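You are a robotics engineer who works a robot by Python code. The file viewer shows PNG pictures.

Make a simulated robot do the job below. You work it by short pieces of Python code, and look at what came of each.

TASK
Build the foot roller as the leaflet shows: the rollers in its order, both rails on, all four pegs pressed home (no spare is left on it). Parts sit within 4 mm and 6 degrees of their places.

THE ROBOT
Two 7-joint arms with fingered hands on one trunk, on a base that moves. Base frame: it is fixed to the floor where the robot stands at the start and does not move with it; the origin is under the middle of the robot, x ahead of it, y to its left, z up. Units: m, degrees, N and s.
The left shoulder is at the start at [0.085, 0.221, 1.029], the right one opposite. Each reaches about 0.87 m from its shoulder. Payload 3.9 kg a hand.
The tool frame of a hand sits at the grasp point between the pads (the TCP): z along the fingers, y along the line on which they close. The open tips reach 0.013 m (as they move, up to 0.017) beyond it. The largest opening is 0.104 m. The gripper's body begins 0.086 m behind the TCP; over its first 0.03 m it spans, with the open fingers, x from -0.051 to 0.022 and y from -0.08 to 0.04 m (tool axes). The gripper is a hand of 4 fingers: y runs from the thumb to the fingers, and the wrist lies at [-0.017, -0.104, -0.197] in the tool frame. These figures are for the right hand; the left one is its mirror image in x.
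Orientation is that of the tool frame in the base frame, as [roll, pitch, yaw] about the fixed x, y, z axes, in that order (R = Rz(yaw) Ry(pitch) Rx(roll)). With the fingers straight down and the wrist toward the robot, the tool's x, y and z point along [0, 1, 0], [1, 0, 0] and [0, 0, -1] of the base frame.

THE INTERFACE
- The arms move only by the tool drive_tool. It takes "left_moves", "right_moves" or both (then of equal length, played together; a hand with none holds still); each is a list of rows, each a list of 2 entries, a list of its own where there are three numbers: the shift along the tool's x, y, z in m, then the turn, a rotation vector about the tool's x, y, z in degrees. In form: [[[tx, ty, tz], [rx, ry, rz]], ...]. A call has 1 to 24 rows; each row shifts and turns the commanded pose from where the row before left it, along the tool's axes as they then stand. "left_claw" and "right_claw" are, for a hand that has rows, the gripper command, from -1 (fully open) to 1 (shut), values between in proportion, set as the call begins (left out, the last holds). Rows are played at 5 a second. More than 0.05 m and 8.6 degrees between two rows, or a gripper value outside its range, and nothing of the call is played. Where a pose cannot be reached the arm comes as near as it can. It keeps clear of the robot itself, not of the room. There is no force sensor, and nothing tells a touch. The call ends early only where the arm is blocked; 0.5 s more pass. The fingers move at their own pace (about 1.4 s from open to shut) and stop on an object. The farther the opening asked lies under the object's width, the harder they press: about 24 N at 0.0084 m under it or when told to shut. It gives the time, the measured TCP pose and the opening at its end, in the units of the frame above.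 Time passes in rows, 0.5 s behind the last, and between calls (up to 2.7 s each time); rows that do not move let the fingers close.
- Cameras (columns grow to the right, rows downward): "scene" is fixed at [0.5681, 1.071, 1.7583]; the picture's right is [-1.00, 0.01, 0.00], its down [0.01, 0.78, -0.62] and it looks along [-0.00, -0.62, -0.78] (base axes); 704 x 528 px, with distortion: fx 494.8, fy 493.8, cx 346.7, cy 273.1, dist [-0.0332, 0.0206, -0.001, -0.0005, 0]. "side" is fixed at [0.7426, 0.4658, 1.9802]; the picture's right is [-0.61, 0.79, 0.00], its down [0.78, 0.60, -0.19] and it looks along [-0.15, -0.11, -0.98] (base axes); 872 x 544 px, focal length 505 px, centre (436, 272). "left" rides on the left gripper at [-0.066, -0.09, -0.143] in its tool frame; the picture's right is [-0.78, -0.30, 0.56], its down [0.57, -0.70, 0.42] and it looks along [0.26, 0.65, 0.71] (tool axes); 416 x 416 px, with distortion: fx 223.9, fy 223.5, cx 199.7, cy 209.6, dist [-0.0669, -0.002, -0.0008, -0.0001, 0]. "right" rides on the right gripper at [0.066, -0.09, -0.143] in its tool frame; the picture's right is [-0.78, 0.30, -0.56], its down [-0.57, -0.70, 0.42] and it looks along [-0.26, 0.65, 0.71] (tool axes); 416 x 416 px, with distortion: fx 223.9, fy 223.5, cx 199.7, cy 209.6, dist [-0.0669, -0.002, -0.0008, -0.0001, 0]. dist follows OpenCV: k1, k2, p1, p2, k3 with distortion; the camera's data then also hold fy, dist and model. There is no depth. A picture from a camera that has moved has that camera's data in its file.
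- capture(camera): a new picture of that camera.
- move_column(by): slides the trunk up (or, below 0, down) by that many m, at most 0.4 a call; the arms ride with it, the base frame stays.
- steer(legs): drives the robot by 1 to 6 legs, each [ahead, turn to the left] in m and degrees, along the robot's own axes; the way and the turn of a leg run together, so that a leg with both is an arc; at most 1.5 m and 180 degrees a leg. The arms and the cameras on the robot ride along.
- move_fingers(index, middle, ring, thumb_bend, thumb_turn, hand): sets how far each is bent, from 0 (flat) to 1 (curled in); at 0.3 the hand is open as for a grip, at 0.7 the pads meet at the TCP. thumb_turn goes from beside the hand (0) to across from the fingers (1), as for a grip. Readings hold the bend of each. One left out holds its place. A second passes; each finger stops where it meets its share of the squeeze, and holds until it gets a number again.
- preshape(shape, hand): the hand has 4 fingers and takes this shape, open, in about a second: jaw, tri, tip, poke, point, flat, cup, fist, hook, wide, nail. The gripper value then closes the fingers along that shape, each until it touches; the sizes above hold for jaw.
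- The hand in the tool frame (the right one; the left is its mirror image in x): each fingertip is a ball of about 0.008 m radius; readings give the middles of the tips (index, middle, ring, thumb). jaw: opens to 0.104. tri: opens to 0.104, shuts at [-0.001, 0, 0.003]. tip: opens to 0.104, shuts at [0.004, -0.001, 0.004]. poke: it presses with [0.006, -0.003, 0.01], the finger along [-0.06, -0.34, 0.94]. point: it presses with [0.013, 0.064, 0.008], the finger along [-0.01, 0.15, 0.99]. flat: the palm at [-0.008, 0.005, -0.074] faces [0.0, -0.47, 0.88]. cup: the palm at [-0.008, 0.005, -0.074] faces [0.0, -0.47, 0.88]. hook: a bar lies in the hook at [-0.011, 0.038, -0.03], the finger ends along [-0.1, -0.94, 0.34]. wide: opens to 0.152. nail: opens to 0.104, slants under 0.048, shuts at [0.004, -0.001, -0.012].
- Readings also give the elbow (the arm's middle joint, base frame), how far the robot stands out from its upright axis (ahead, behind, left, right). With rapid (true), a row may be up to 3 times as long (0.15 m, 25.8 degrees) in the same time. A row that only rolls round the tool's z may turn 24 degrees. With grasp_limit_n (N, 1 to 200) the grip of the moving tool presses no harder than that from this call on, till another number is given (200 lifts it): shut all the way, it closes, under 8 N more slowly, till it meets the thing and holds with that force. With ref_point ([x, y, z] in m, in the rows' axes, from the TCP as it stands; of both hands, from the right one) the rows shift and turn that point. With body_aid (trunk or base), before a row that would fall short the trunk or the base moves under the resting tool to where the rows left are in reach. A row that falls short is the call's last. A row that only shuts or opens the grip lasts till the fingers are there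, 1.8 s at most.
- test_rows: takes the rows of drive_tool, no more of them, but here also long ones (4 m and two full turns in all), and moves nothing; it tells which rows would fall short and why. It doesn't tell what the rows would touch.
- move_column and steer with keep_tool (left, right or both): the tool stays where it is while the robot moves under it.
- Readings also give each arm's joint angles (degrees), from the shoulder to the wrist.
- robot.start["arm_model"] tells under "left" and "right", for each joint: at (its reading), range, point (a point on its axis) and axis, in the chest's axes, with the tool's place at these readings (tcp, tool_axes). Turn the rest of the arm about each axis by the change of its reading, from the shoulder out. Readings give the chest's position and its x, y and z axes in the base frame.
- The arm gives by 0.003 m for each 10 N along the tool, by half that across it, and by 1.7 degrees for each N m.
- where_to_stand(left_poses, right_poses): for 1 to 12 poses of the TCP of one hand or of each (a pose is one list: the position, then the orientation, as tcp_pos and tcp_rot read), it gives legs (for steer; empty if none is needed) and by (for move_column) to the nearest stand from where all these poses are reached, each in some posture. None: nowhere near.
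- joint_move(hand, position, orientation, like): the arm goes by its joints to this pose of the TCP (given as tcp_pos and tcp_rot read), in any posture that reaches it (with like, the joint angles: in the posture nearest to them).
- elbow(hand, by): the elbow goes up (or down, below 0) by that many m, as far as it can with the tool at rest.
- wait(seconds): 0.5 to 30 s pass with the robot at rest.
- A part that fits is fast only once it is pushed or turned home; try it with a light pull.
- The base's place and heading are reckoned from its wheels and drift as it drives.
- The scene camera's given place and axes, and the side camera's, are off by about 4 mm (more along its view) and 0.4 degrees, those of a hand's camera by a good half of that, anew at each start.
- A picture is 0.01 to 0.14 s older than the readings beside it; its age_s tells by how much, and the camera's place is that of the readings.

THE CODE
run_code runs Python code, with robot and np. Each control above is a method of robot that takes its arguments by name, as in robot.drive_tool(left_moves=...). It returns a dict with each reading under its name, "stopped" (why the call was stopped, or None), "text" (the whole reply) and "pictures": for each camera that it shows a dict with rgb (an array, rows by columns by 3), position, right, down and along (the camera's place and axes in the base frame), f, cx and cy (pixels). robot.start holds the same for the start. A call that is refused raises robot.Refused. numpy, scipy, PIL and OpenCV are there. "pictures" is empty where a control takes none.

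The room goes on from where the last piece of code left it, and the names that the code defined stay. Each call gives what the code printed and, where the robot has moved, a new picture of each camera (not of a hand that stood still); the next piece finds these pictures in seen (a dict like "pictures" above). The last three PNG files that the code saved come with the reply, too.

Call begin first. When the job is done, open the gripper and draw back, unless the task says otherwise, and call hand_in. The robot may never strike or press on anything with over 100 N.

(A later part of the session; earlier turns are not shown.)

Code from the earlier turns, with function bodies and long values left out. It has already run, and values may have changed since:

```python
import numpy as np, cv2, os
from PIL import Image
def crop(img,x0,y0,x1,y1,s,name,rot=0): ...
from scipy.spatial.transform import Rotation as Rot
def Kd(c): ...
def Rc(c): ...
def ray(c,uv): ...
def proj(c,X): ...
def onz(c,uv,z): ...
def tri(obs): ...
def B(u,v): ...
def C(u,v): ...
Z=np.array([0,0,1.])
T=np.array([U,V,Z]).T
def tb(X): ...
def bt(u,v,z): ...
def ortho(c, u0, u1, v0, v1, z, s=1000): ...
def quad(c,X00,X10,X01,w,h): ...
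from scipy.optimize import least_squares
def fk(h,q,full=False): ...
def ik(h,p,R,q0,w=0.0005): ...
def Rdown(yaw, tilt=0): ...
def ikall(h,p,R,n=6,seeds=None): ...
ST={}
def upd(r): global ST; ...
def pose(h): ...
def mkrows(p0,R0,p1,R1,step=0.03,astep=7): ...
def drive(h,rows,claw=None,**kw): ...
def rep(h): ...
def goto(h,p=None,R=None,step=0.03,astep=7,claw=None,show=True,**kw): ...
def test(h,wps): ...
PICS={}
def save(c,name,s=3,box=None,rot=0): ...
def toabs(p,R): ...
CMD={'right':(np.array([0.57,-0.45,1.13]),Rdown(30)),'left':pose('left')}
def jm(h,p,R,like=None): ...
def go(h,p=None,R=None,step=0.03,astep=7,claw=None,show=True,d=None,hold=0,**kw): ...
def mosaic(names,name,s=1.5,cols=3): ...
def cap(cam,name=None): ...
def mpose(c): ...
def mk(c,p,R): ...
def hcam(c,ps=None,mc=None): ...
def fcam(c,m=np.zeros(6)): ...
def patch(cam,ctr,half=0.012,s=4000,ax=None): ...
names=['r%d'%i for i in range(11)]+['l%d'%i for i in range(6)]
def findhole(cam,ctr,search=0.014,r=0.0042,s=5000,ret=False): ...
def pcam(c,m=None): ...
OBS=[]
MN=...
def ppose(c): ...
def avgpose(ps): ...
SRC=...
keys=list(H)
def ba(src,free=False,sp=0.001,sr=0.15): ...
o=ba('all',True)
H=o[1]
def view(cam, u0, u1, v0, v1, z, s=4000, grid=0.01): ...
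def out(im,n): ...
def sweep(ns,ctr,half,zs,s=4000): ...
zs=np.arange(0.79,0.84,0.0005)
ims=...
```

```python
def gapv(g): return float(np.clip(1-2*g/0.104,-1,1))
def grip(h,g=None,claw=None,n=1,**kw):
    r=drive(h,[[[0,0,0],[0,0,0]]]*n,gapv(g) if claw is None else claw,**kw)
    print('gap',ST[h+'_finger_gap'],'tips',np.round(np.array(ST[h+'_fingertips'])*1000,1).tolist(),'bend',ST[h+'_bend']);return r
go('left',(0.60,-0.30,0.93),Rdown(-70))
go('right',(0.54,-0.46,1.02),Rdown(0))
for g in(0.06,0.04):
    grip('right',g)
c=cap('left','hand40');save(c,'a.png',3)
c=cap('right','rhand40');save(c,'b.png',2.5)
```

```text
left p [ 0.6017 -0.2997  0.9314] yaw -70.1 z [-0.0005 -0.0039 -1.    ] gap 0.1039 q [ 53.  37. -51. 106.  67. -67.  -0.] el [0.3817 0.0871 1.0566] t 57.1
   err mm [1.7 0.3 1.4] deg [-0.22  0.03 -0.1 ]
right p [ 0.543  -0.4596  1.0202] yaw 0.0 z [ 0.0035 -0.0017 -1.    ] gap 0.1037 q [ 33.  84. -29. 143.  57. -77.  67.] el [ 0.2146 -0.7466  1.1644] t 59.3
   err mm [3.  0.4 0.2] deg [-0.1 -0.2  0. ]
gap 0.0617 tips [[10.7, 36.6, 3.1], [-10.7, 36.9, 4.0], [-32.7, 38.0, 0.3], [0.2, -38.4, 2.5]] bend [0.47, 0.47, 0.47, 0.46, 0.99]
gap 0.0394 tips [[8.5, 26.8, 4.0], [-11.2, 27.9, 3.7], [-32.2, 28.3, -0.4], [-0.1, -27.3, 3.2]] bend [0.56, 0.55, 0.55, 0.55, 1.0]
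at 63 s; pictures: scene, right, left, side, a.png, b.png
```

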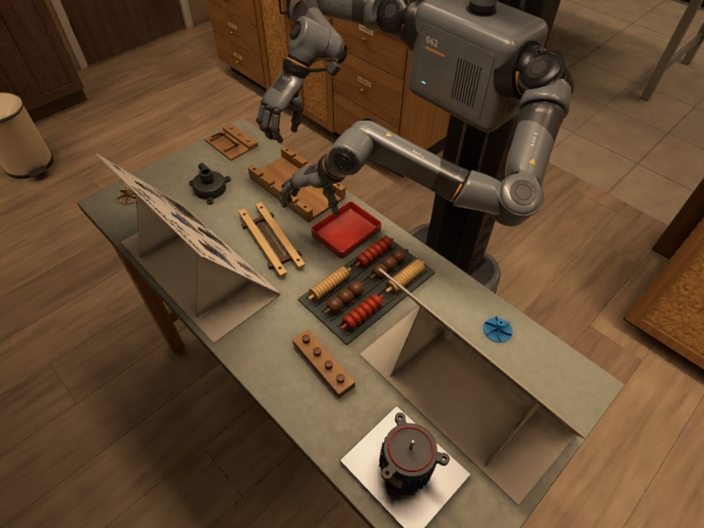

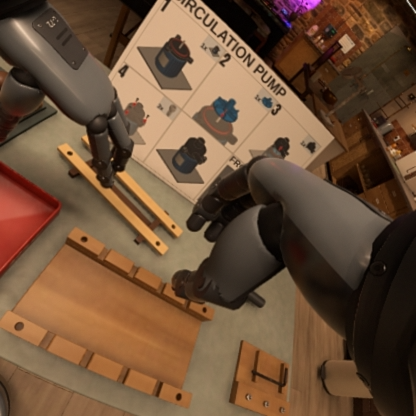

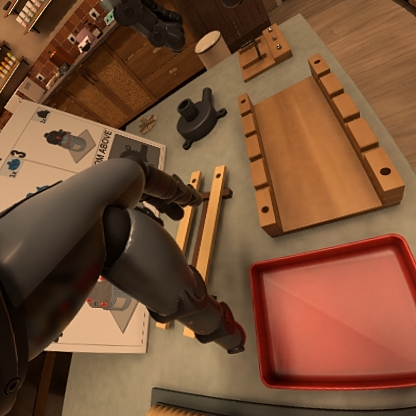

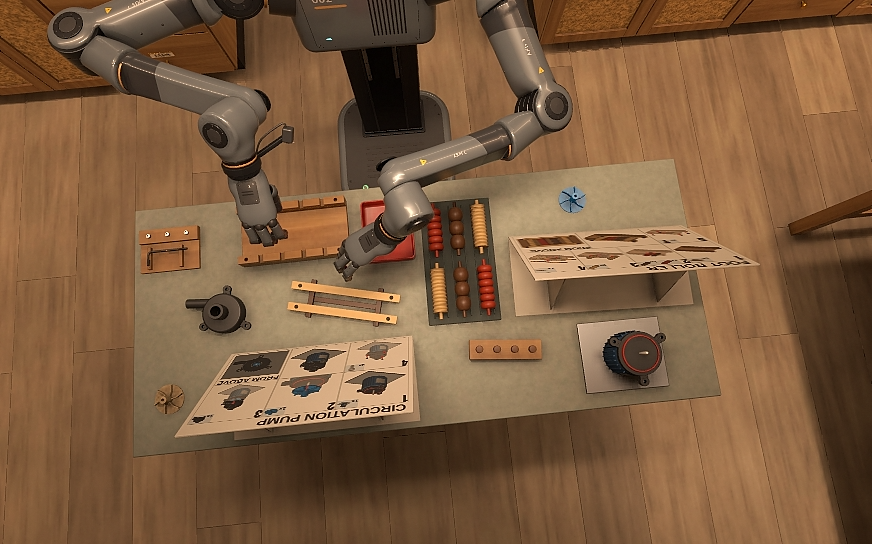

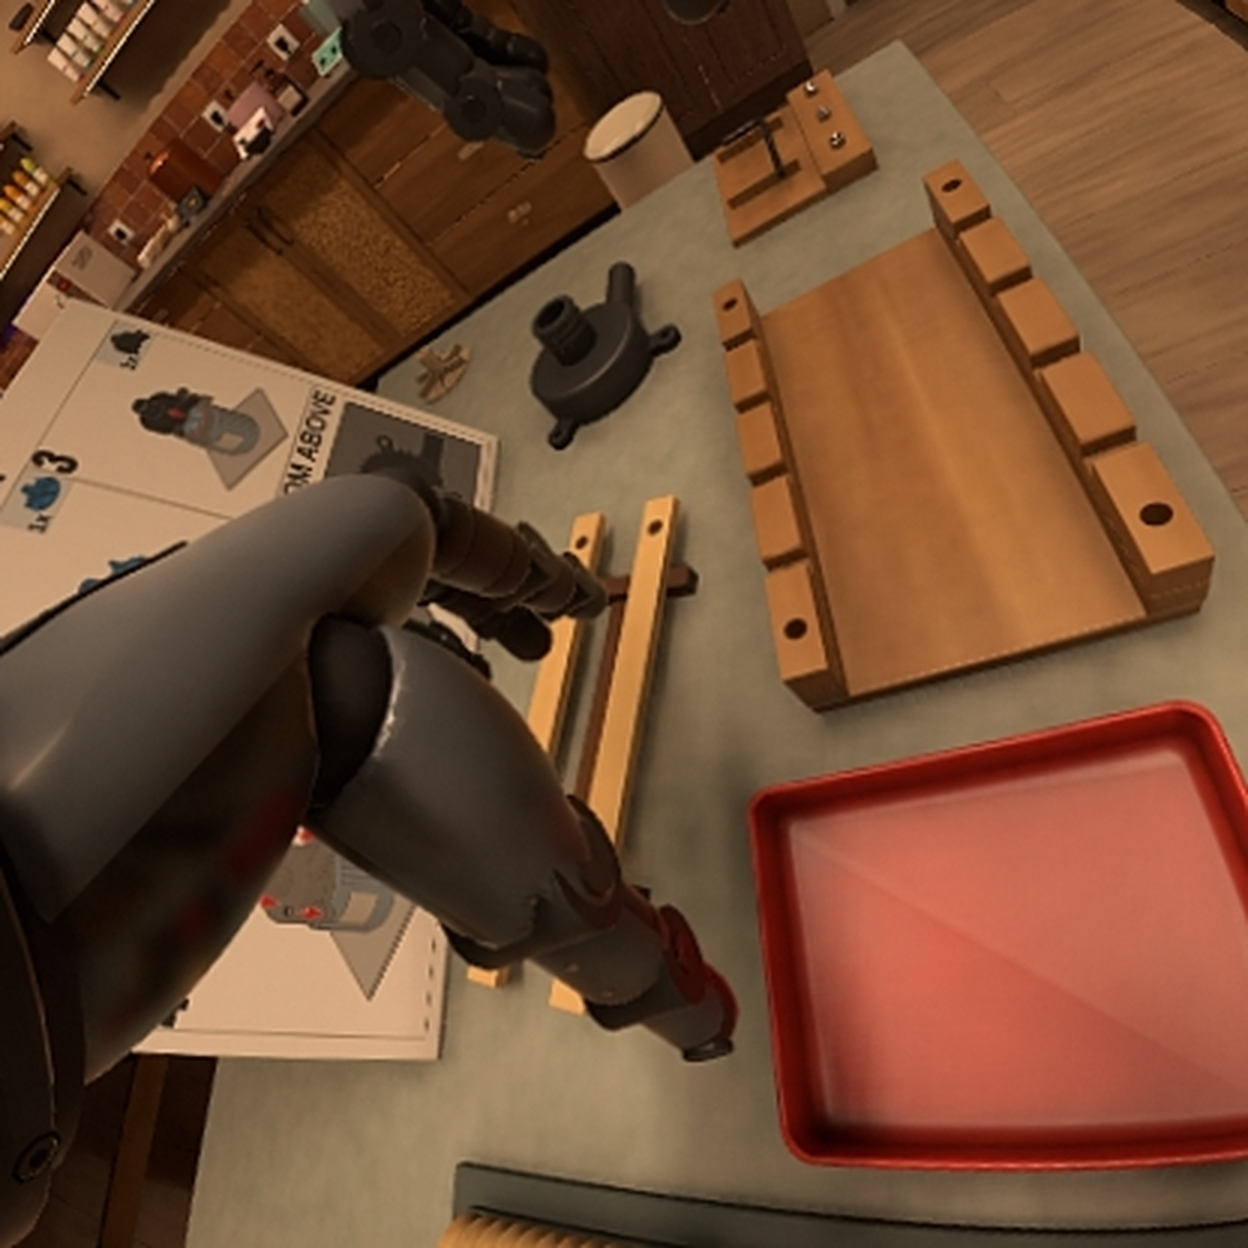

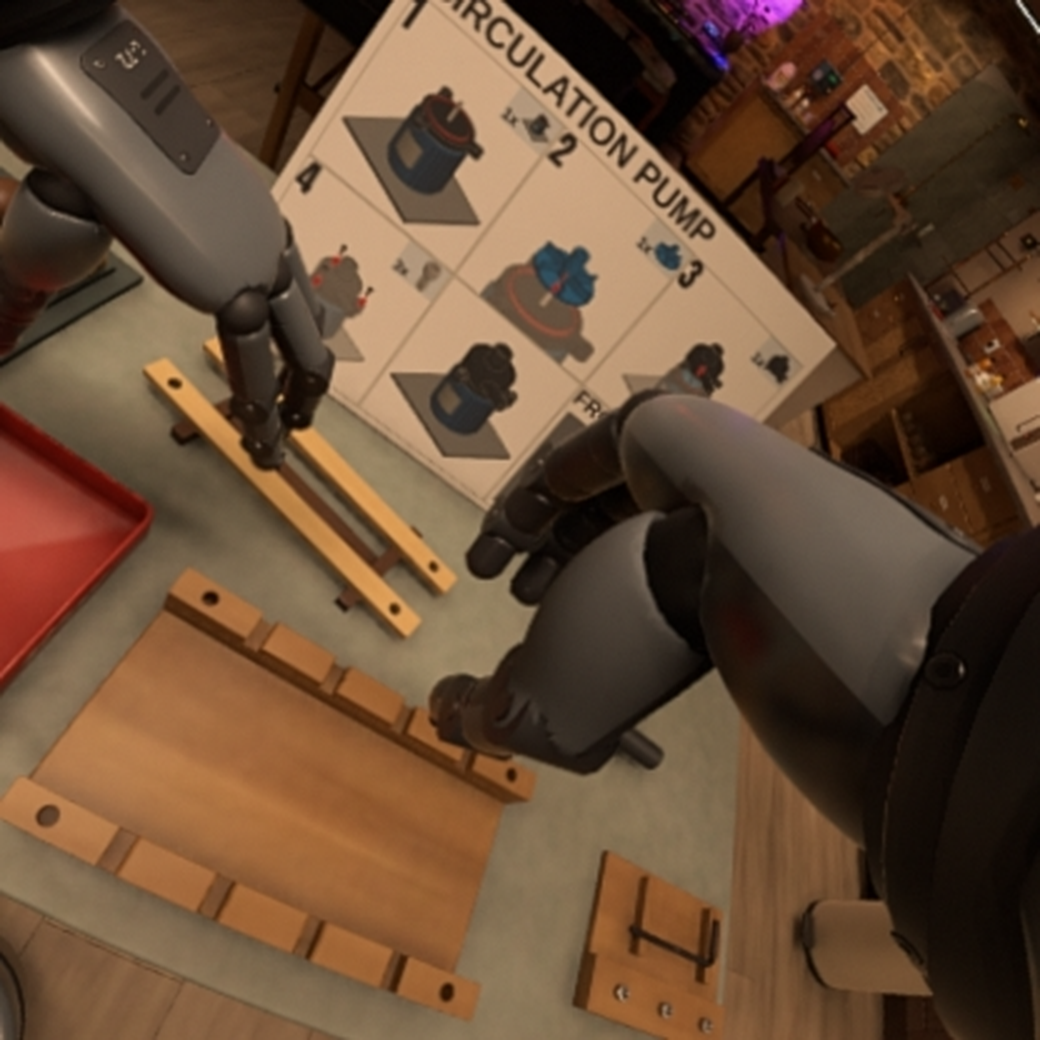

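```python
def spheres(h,p,R,tips=None):
    m=np.array([1 if h=='right' else -1,1,1])
    tips=np.array(ST[h+'_fingertips']) if tips is None else tips
    S=[(t,0.010) for t in tips]+[(t+np.array([0,0.018,-0.028]),0.012) for t in tips[:3]]+[(tips[3]+np.array([0,-0.015,-0.035]),0.014)]
    S+=[(np.array(a)*m,r) for a,r in [([-0.012,0.02,-0.075],0.035),([0,-0.045,-0.075],0.025),([-0.014,-0.035,-0.115],0.04),([-0.017,-0.07,-0.155],0.045),([-0.017,-0.104,-0.197],0.058),([0.07,-0.098,-0.152],0.03)]]
    return [(np.array(p)+R@a,r) for a,r in S]
def leafd(x):
    d=[]
    for (u0,u1,v0,v1) in[(0.568,0.715,0.017,0.44),(0.772,0.925,-0.64,-0.222)]:
        a=np.array([u0,0.805]);b=np.array([u1,1.065]);q=np.array([x[0],x[2]]);t=np.clip((q-a)@(b-a)/((b-a)@(b-a)),0,1)
        d.append(np.hypot(np.linalg.norm(q-a-t*(b-a)),max(0,v0-x[1],x[1]-v1)))
    return min(d)
def preview(h,p,R,tgt=None,other=None):
    p=np.array(p,float);S=spheres(h,p,R);oh='left' if h=='right' else 'right';O=spheres(oh,*(other or CMD[oh]))
    cam=hcam(dict(PICS['r0' if h=='right' else 'l0']),(p,R))
    s='cam %s lowest %.3f leaf %.3f otherhand %.3f'%(cam['position'].round(3),min(a[2]-r for a,r in S),min(leafd(a)-r for a,r in S),min(np.linalg.norm(a-b)-r-q for a,r in S for b,q in O))
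    if tgt is not None: s+=' px %s dist %.3f'%(proj(cam,tgt).round().tolist(),np.linalg.norm(np.atleast_2d(tgt)[0]-cam['position']))
    print(s)
go('right',(0.52,-0.47,0.95),Rdown(0))
for p,R in [((0.64,-0.40,0.93),Rdown(-50,25)),((0.65,-0.38,0.93),Rdown(-45,30)),((0.64,-0.36,0.92),Rdown(-55,35))]:
    preview('left',p,R,[[0.52,-0.47,0.95],[0.52,-0.47,1.0]])
```

```text
right p [ 0.519  -0.4693  0.9504] yaw 0.1 z [ 0.0035  0.     -1.    ] gap 0.0391 q [ 10.  67. -21. 144.  36. -82.  58.] el [ 0.1797 -0.7283  1.0595] t 63.6
   err mm [-1.   0.7  0.4] deg [ 0.  -0.2  0.1]
cam [ 0.5   -0.336  1.02 ] lowest 0.894 leaf 0.127 otherhand 0.064 px [[380.0, 123.0], [341.0, 32.0]] dist 0.153
cam [ 0.499 -0.323  1.007] lowest 0.889 leaf 0.121 otherhand 0.079 px [[413.0, 98.0], [369.0, 4.0]] dist 0.159
cam [ 0.498 -0.273  0.984] lowest 0.875 leaf 0.131 otherhand 0.085 px [[356.0, 86.0], [317.0, 22.0]] dist 0.202
at 64 s; pictures: scene, right, side
```

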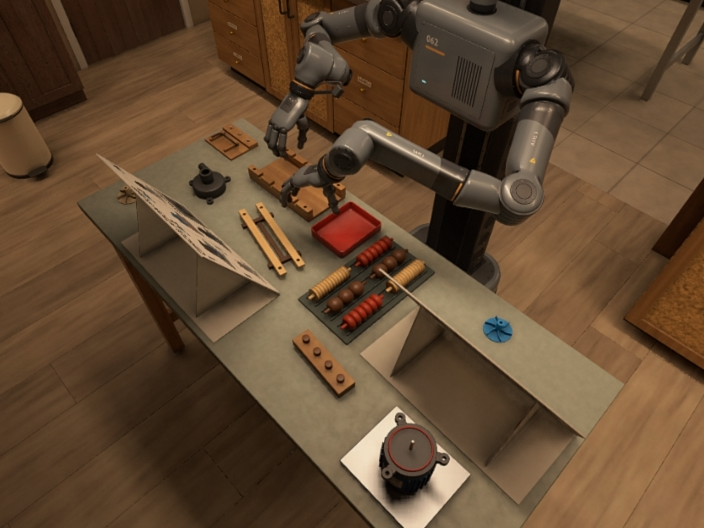

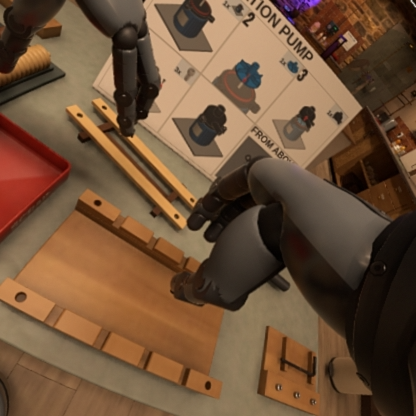

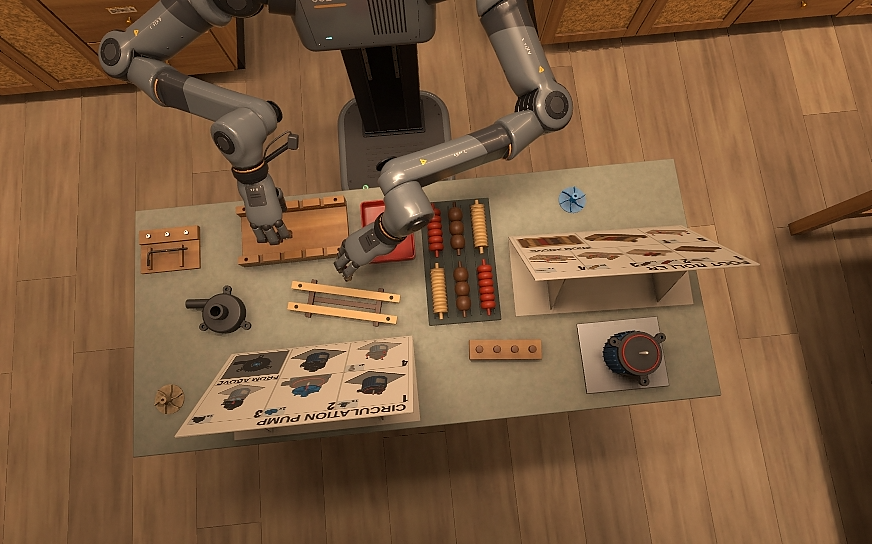

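```python
p,R=(0.635,-0.41,0.935),Rdown(-65,32)
preview('left',p,R,[[0.52,-0.47,0.95],[0.52,-0.47,1.0]])
go('left',p,R,hold=2)
c=cap('left','hand40');c['fit']=SRC['all'](c)
def sideview(c,h='right',half=0.06,s=6000,x=0.0,ps=None):
    p,R=ps or CMD[h]
    im=patch(hcam(c),p+R@np.array([x,0,-0.02]),half,s,ax=(-R[:,1],R[:,2]))[0]
    im=np.clip(255*(im/255.)**0.6,0,255).astype(np.uint8);n=im.shape[0]
    for t in ST[h+'_fingertips']:
        cv2.circle(im,(int(n/2-t[1]*s),int(n/2+(t[2]+0.02)*s)),int(0.008*s),(0,255,0),1)
    for k in range(-5,6):
        cv2.line(im,(int(n/2+k*0.01*s),n-10),(int(n/2+k*0.01*s),n),(0,255,255),1);cv2.line(im,(0,int(n/2+k*0.01*s)),(10,int(n/2+k*0.01*s)),(0,255,255),1)
    cv2.drawMarker(im,(n//2,int(n/2+0.02*s)),(255,0,0))
    return im
out(sideview(c,x=0.005,s=8000),'a.png')
```

```text
cam [ 0.512 -0.302  1.007] lowest 0.893 leaf 0.144 otherhand 0.060 px [[339.0, 132.0], [299.0, 64.0]] dist 0.177
left p [ 0.6351 -0.4086  0.9349] yaw -65.1 z [ 0.2273 -0.4804 -0.8471] gap 0.1039 q [ 42.  24. -50. 100.  48. -34.   0.] el [0.35   0.0418 0.9868] t 65.2
   err mm [ 0.1  1.4 -0.1] deg [-0.01 -0.22 -0.  ]
at 65 s; pictures: scene, left, side, a.png
```

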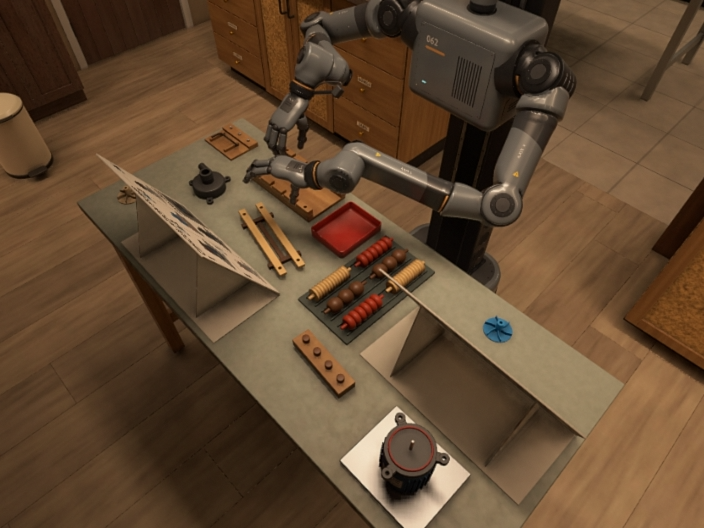

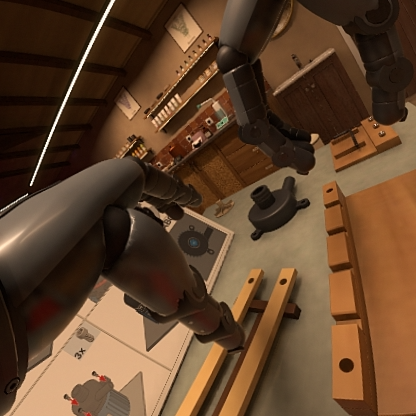

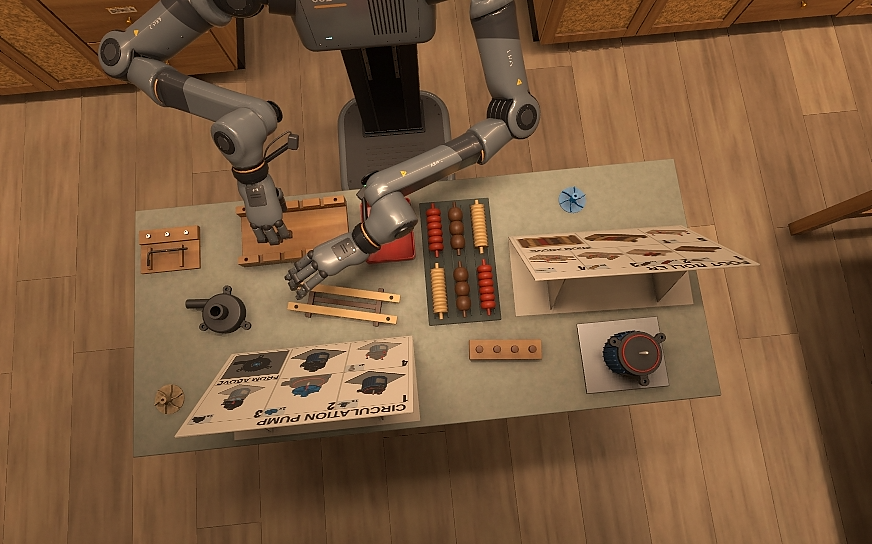

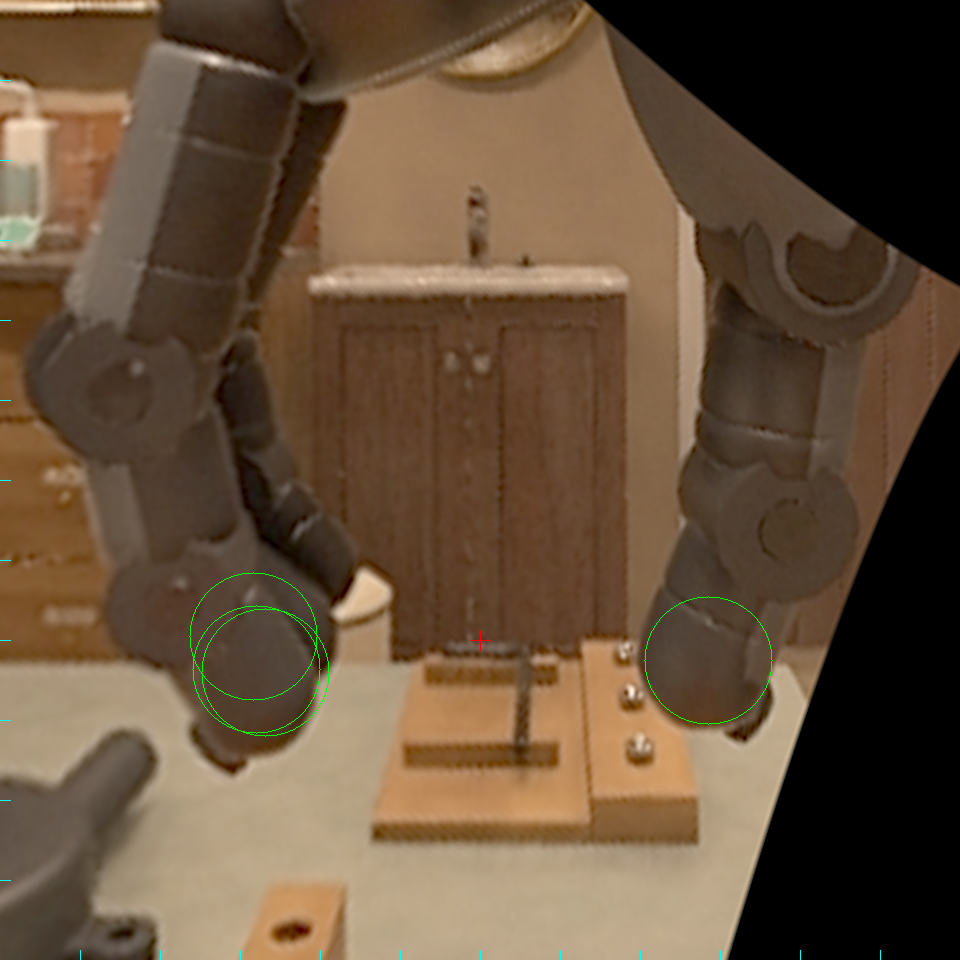

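```python
def best(c):
    c['fit']=SRC['all'](c);return c
go('left',(0.56,-0.25,1.0),Rdown(-40,10),show=False)
go('left',(0.50,0.06,0.98),Rdown(-35,10))
grip('right',0.043)
RC={'red':np.array([0.5415,-0.1485,0.8245]),'brown':np.array([0.5423,-0.096,0.8245]),'tanN':np.array([0.544,-0.0415,0.8245]),'tanF':np.array([0.689,-0.1545,0.8245])}
def rollpose(ctr,yaw,tilt,up=0.002,side=0.0):
    R=Rdown(yaw,tilt);return np.array(ctr)-R[:,2]*(0.0035+up)+R[:,1]*side,R
go('right',(0.56,-0.42,0.96),Rdown(50,5),show=False)
pG,RG=rollpose(RC['red'],88.7,15,0.002,-0.0025)
go('right',pG+[0,-0.03,0.10],RG,show=False)
go('right',pG+[0,0,0.035],RG,hold=2)
cr=best(cap('right'));cl=best(cap('left'))
def drawroller(c,ctr,ang=-1.3,s=3,box=None,tips=True):
    cam=hcam(c);im=cv2.resize(c['rgb'],None,fx=s,fy=s,interpolation=cv2.INTER_CUBIC)
    a=np.array([np.cos(np.radians(ang)),np.sin(np.radians(ang)),0]);b=np.cross(Z,a);t=np.linspace(0,2*np.pi,40)
    def pl(X,col): cv2.polylines(im,[np.round((proj(cam,X)+0.5)*s*8-4).astype(np.int32)],False,col,1,cv2.LINE_AA,3)
    for x in(-0.067,0.067): pl(ctr+a*x+0.004*(np.outer(np.cos(t),b)+np.outer(np.sin(t),Z)),(0,255,0))
    if box: im=im[box[1]*s:box[3]*s,box[0]*s:box[2]*s]
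    return im
out(np.hstack([drawroller(cr,RC['red'],s=2),drawroller(cl,RC['red'],s=2)]),'a.png')
```

```text
left p [0.502  0.0602 0.9776] yaw -35.2 z [ 0.1437 -0.1035 -0.9842] gap 0.104 q [ -5.  29.  24. 140.  63. -93. -15.] el [0.1303 0.1279 0.9235] t 69.8
   err mm [ 2.   0.2 -2.4] deg [-0.2  -0.11 -0.2 ]
gap 0.0426 tips [[9.2, 28.7, 4.5], [-10.9, 29.1, 4.2], [-31.5, 29.4, 0.4], [-0.6, -29.6, 2.8]] bend [0.54, 0.54, 0.53, 0.54, 1.0]
right p [ 0.5406 -0.1512  0.8638] yaw 88.8 z [ 0.0037  0.2554 -0.9668] gap 0.0432 q [ 40.  30. -50. 106.  76. -56. -30.] el [ 0.3328 -0.5776  0.9946] t 76.0
   err mm [-0.8  1.2 -0.4] deg [-0.2  0.1  0.1]
at 76 s; pictures: scene, right, left, side, a.png
```

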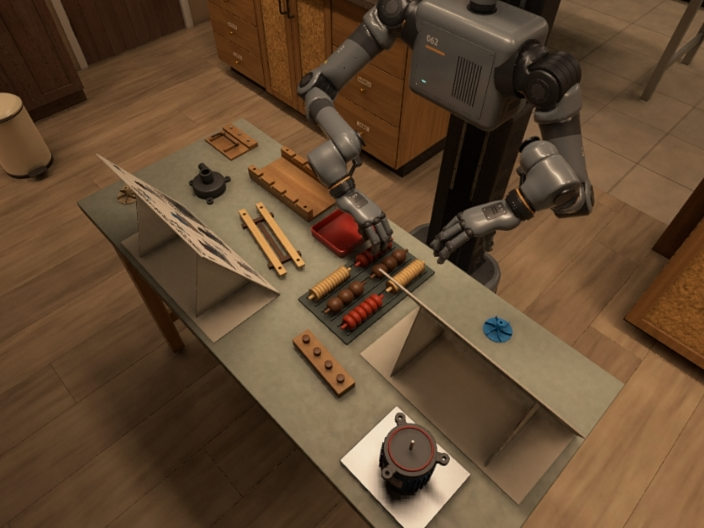

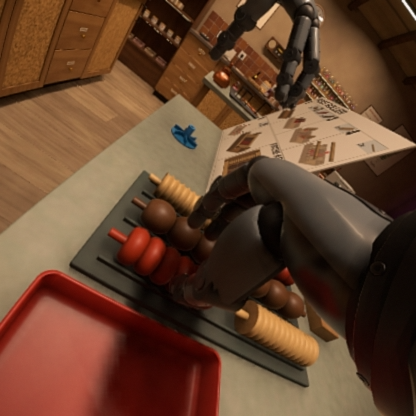

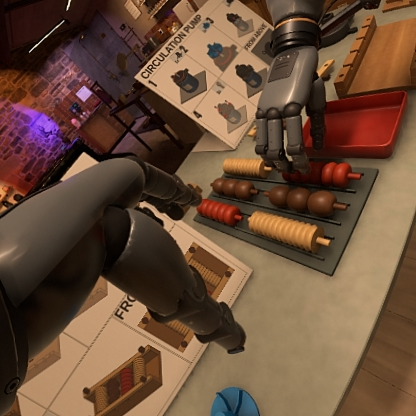

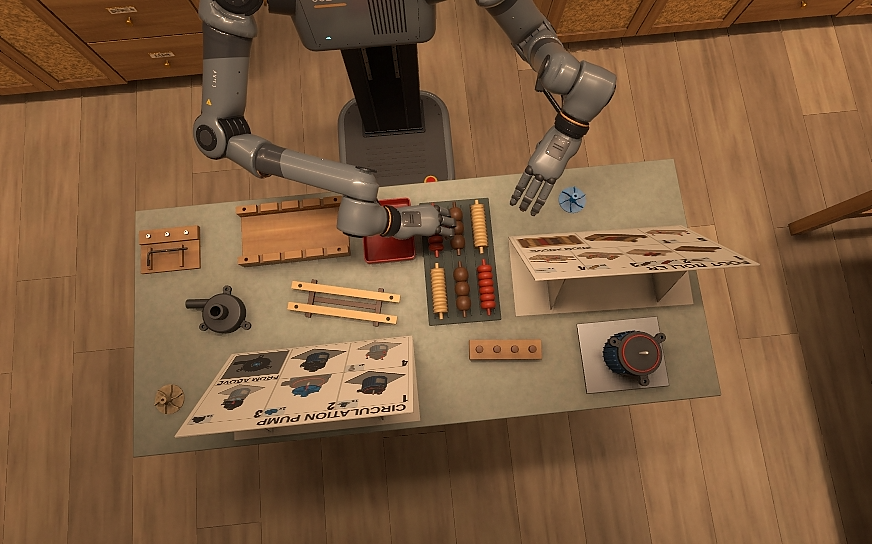

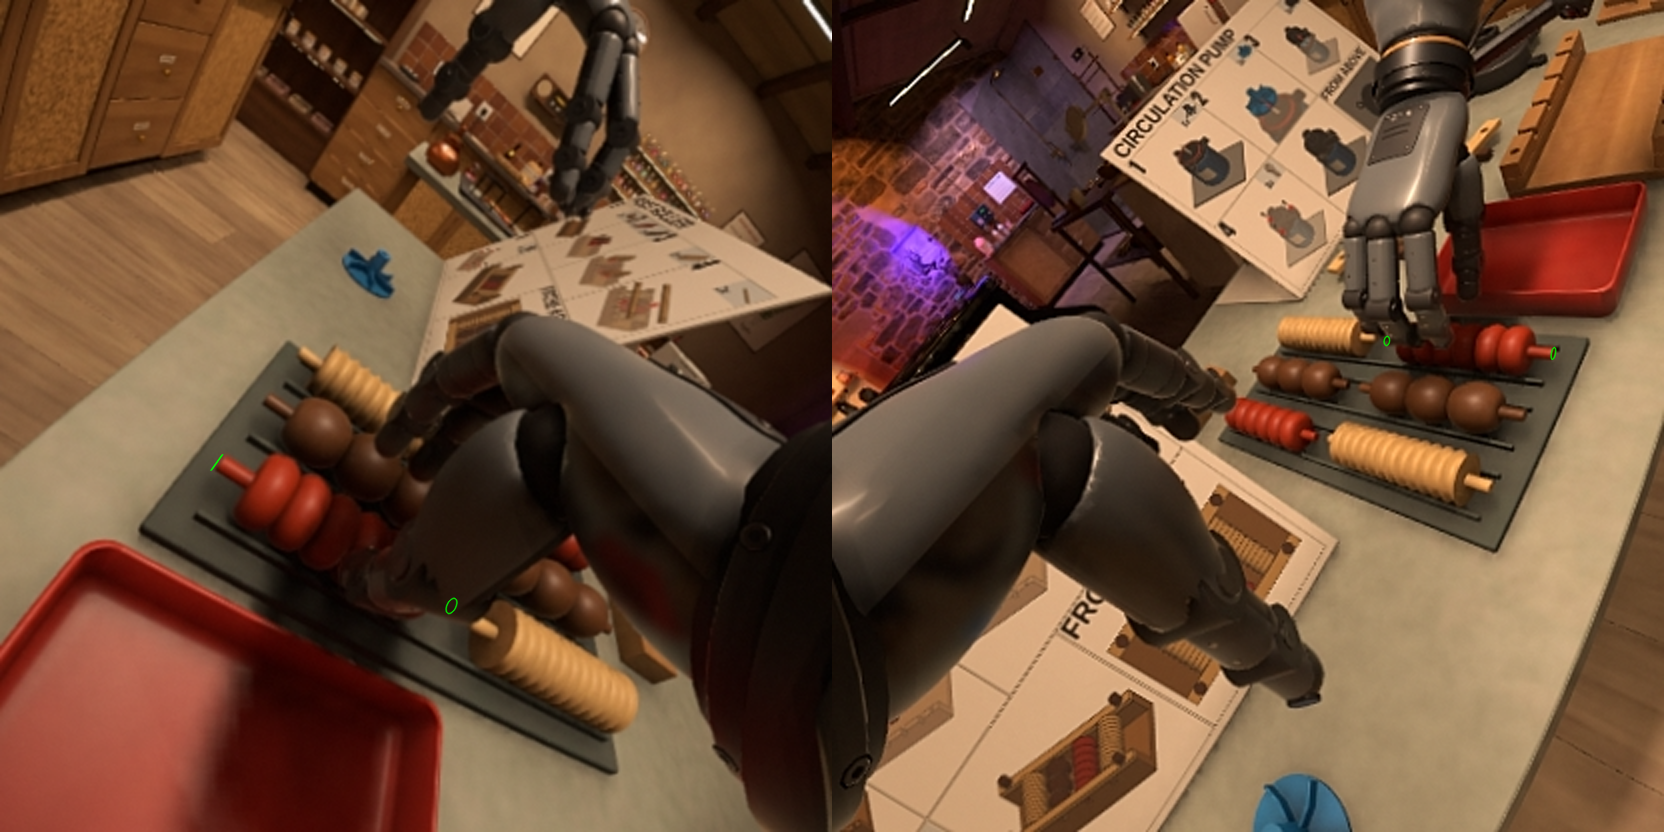

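```python
go('right',pG,RG,step=0.007,hold=1)
c1=best(cap('right'));c2=best(cap('left'))
grip('right',claw=1,grasp_limit_n=10);rep('right')
c3=best(cap('right'));c4=best(cap('left'))
def zoom(c,ctr,half=60,s=5,g=0.75):
    x,y=np.round(proj(hcam(c),ctr)[0]).astype(int) if len(ctr)==3 else ctr
    im=cv2.getRectSubPix(c['rgb'],(2*half,2*half),(float(x)-0.5,float(y)-0.5))
    im=cv2.resize(im,None,fx=s,fy=s,interpolation=cv2.INTER_CUBIC)
    return np.clip(255*(im/255.)**g,0,255).astype(np.uint8)
out(np.vstack([np.hstack([zoom(c,RC['red'],80,4) for c in cs]) for cs in((c1,c2),(c3,c4))]),'a.png')
```

```text
right p [ 0.5403 -0.1536  0.8295] yaw 88.8 z [ 0.0037  0.2554 -0.9668] gap 0.0431 q [ 38.  29. -52. 102.  75. -54. -34.] el [ 0.3223 -0.5726  0.9861] t 77.4
   err mm [-1.1 -1.3  0.3] deg [-0.2  0.1  0.1]
gap 0.0313 tips [[8.6, 23.4, 3.9], [-10.8, 24.1, 4.1], [-31.7, 25.5, 0.5], [0.4, -23.9, 3.3]] bend [0.57, 0.57, 0.57, 0.58, 1.0]
right p [ 0.5404 -0.1534  0.8293] yaw 88.8 z [ 0.0037  0.2571 -0.9664] gap 0.0313 q [ 38.  29. -52. 102.  75. -54. -34.] el [ 0.3251 -0.5725  0.984 ] t 78.5
at 78 s; pictures: scene, right, side, a.png
```

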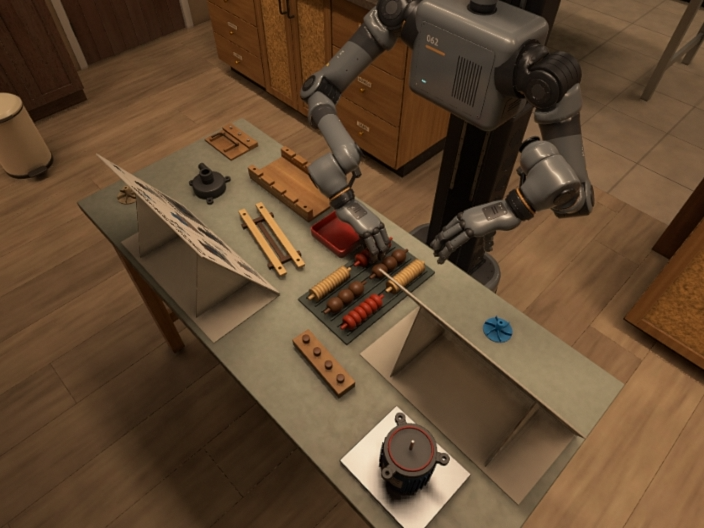

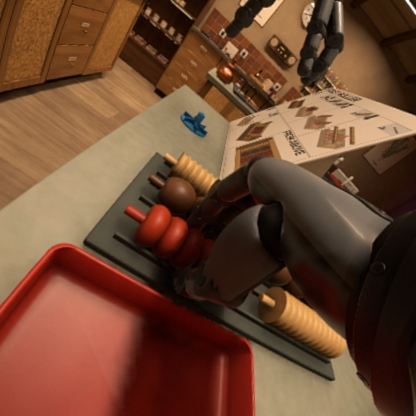

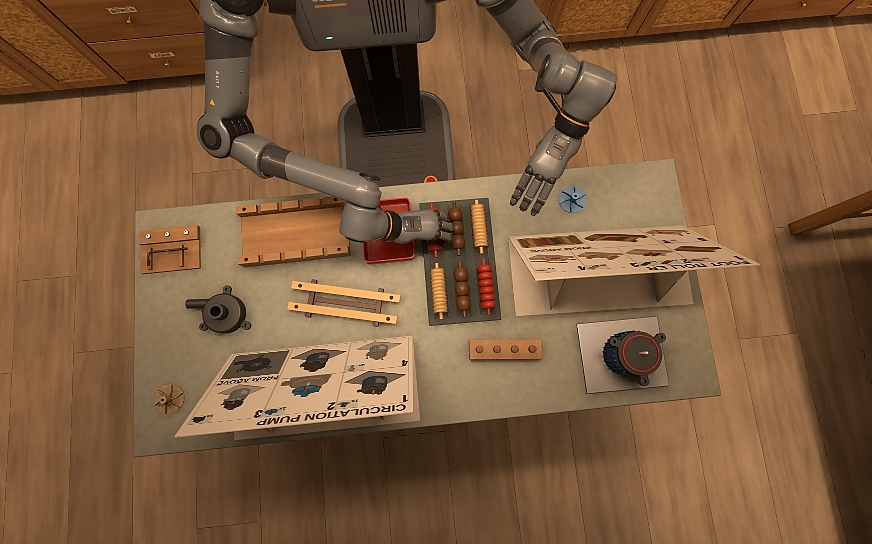

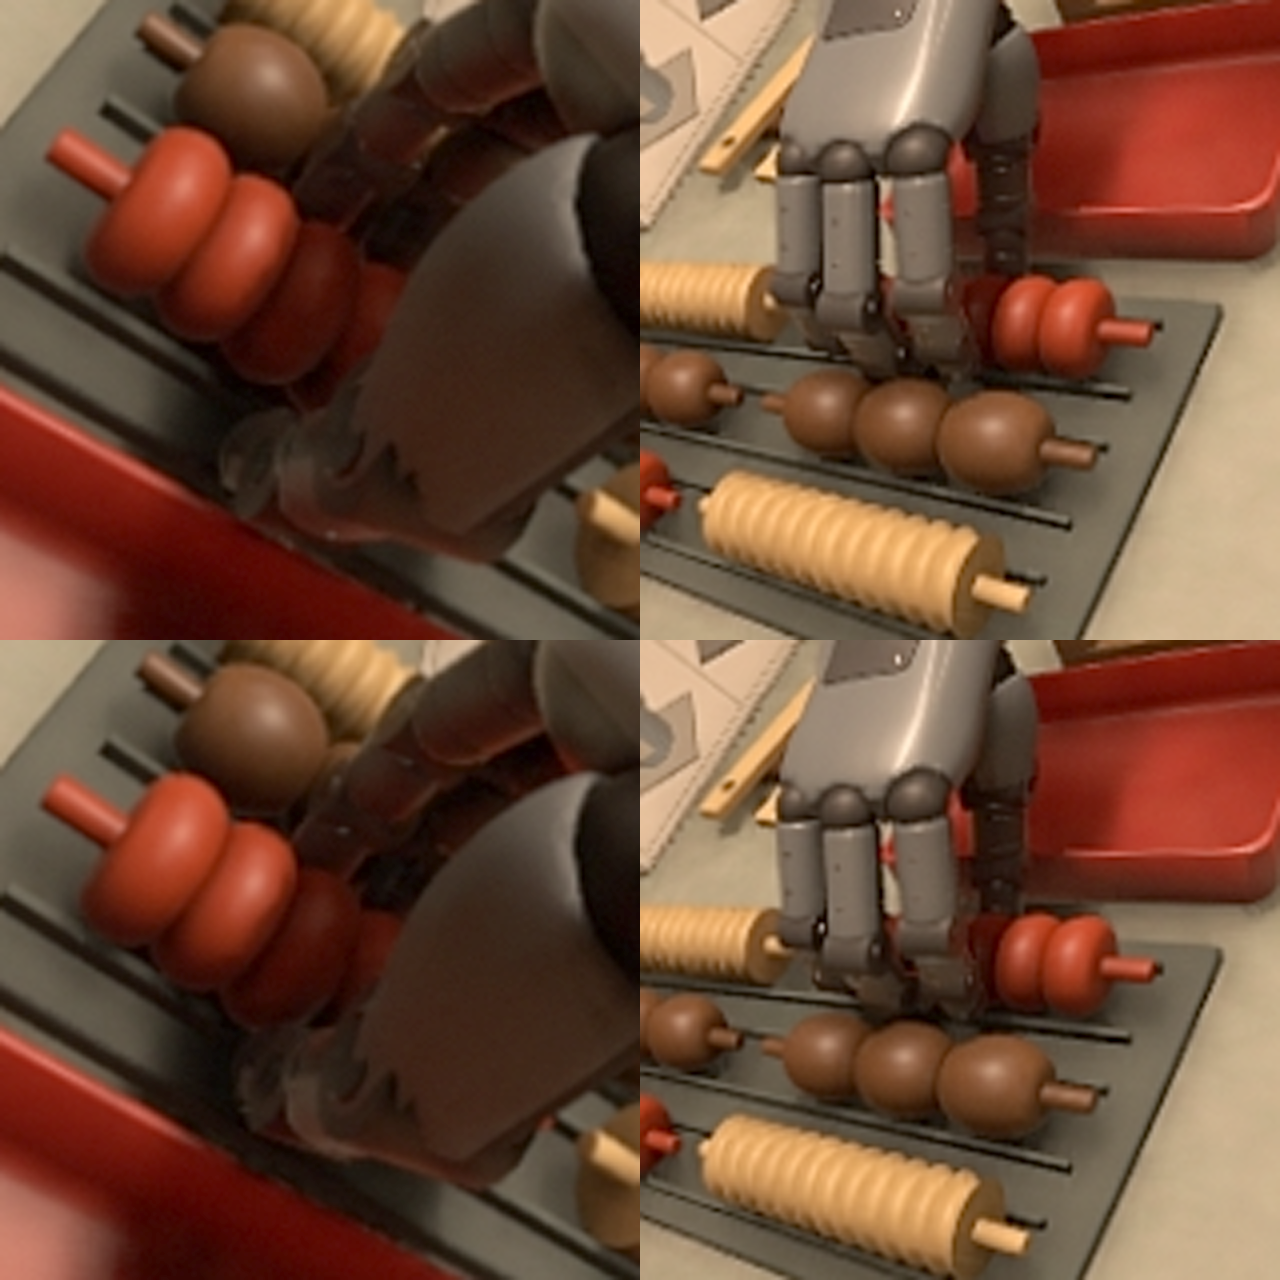

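```python
go('right',d=[0,0,0.025],step=0.008,show=False)
go('right',d=[0,-0.01,0.05],step=0.02)
SL={1:-0.4080,2:-0.4579,3:-0.5078,4:-0.5578};UC=0.5066
pP,RP=rollpose([UC,SL[3],0.836],90,5,0.002)
go('right',pP+[0,0,0.06],RP,step=0.025,hold=1)
tg=[[0.44,SL[3],0.85],[0.574,SL[3],0.85]]
for p,R in [((0.58,-0.36,0.92),Rdown(-60,10)),((0.59,-0.38,0.93),Rdown(-55,10)),((0.60,-0.37,0.91),Rdown(-60,15)),((0.58,-0.37,0.92),Rdown(-65,0))]:
    preview('left',p,R,tg,other=(pP,RP))
```

```text
right p [ 0.5404 -0.1637  0.9032] yaw 88.8 z [ 0.0037  0.2554 -0.9668] gap 0.0325 q [ 42.  33. -47. 110.  78. -59. -27.] el [ 0.3343 -0.5839  1.007 ] t 80.8
   err mm [-1.  -1.4 -1. ] deg [-0.2  0.1  0.1]
right p [ 0.5068 -0.5092  0.9002] yaw 90.1 z [-0.0036  0.0889 -0.996 ] gap 0.0326 q [ 14.  72. -14. 115. 111. -76. -61.] el [ 0.1909 -0.7388  1.0878] t 84.2
   err mm [ 0.2 -0.9 -1.3] deg [0.1 0.2 0.1]
cam [ 0.467 -0.296  1.043] lowest 0.899 leaf 0.168 otherhand 0.068 px [[383.0, 136.0], [260.0, 173.0]] dist 0.287
cam [ 0.472 -0.327  1.053] lowest 0.909 leaf 0.162 otherhand 0.070 px [[418.0, 160.0], [278.0, 186.0]] dist 0.274
cam [ 0.482 -0.298  1.023] lowest 0.884 leaf 0.148 otherhand 0.077 px [[414.0, 132.0], [276.0, 176.0]] dist 0.275
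cam [ 0.483 -0.318  1.06 ] lowest 0.906 leaf 0.165 otherhand 0.054 px [[359.0, 126.0], [240.0, 166.0]] dist 0.287
at 84 s; pictures: scene, right, side
```

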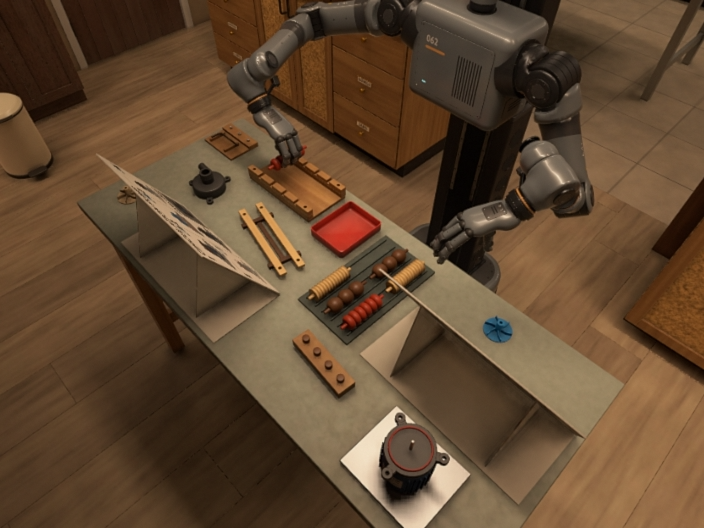

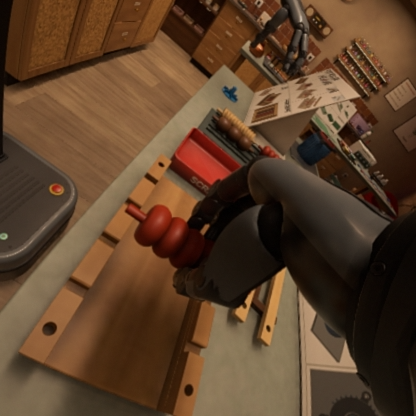

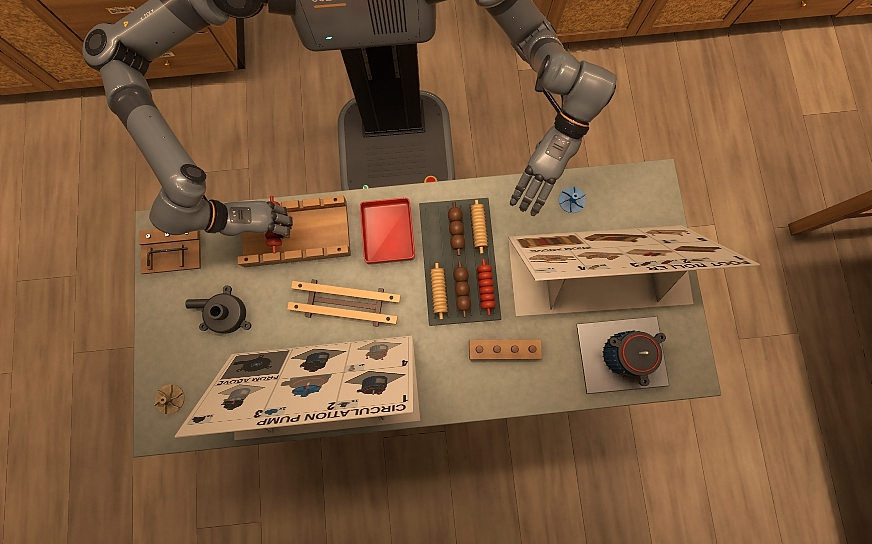

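```python
LV=((0.595,-0.385,0.915),Rdown(-63,10))
preview('left',*LV,tg,other=(pP,RP))
go('left',(0.56,-0.2,1.0),Rdown(-50,10),show=False)
go('left',*LV,hold=1)
go('right',pP+[0,0,0.028],RP,step=0.012,hold=2)
def locate(c,keys=None,verbose=True):
    base=SRC['all'](c);c['fit']=base;cam=hcam(c);ob=[]
    for k in(keys or H):
        uv=proj(cam,H[k])[0]
        if not(8<uv[0]<408 and 8<uv[1]<408): continue
        f=findhole(cam,H[k],search=0.004)
        if f and f['res']<0.0004 and np.linalg.norm(f['X']-H[k])<0.0035: ob.append((k,f['uv']))
    def ps(d): return base[0]+d[:3],Rot.from_rotvec(d[3:]).as_matrix()@base[1]
    def f(d):
        cm=hcam(c,ps(d));return np.r_[np.concatenate([(proj(cm,H[k])[0]-uv)/0.12 for k,uv in ob]+[np.zeros(0)]),d[:3]/0.0005,d[3:]/np.radians(0.08)]
    s=least_squares(f,np.zeros(6),x_scale=0.001);c['fit']=ps(s.x)
    if verbose: print(c['cam'],'located by',[k for k,_ in ob],'shift',(s.x[:3]*1000).round(2),'res',(s.fun[:-6]*0.12).round(2),'fit-cmd',((c['fit'][0]-c['cmd'][0])*1000).round(1))
    return c
def both(keys=None): return locate(cap('right'),keys),locate(cap('left'),keys)
cr,cl=both()
def axviews(cs,v,z,s=8000):
    ims=[view(hcam(c),0.43,0.585,v-0.022,v+0.022,z,s,0.005) for c in cs]
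    for im in ims:
        cv2.line(im,(int(0.022*s),0),(int(0.022*s),im.shape[0]),(0,255,0),1)
        for u in(UC-0.067,UC+0.067,UC): y=int(round((0.585-u)*s));cv2.line(im,(100,y),(im.shape[1]-100,y),(0,255,0),1)
    return np.hstack(ims)
out(axviews((cr,cl),SL[3],0.864),'a.png')
```

```text
cam [ 0.486 -0.316  1.038] lowest 0.894 leaf 0.154 otherhand 0.062 px [[397.0, 140.0], [264.0, 183.0]] dist 0.273
left p [ 0.5973 -0.3853  0.9158] yaw -62.9 z [ 0.0791 -0.1584 -0.9842] gap 0.104 q [ 38.  13. -42. 102.  39. -68.   1.] el [ 0.3367 -0.0081  0.9604] t 88.9
   err mm [ 2.3 -0.3  0.8] deg [-0.22 -0.    0.1 ]
right p [ 0.505  -0.5089  0.8683] yaw 90.1 z [-0.0036  0.0889 -0.996 ] gap 0.0317 q [ 13.  70. -16. 113. 108. -74. -64.] el [ 0.1866 -0.7369  1.073 ] t 90.0
   err mm [-1.6 -0.6 -1.2] deg [0.1 0.2 0.1]
right located by ['fNR', 'fFR', 'fNL', 'aR', 'bR'] shift [ 0.21  0.36 -0.57] res [-0.14  0.08 -0.04 -0.07  0.27  0.23  0.05 -0.11 -0.01 -0.16] fit-cmd [-0.7  0.3 -1.2]
left located by ['fNR', 'fFL', 'aR', 'aL', 'bR', 'bL'] shift [ 0.24 -0.44  0.16] res [ 0.01  0.01  0.06 -0.02 -0.01  0.05  0.07 -0.05 -0.09  0.01 -0.11 -0.01] fit-cmd [ 1.9 -1.8 -0.1]
at 90 s; pictures: scene, right, left, side, a.png
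```

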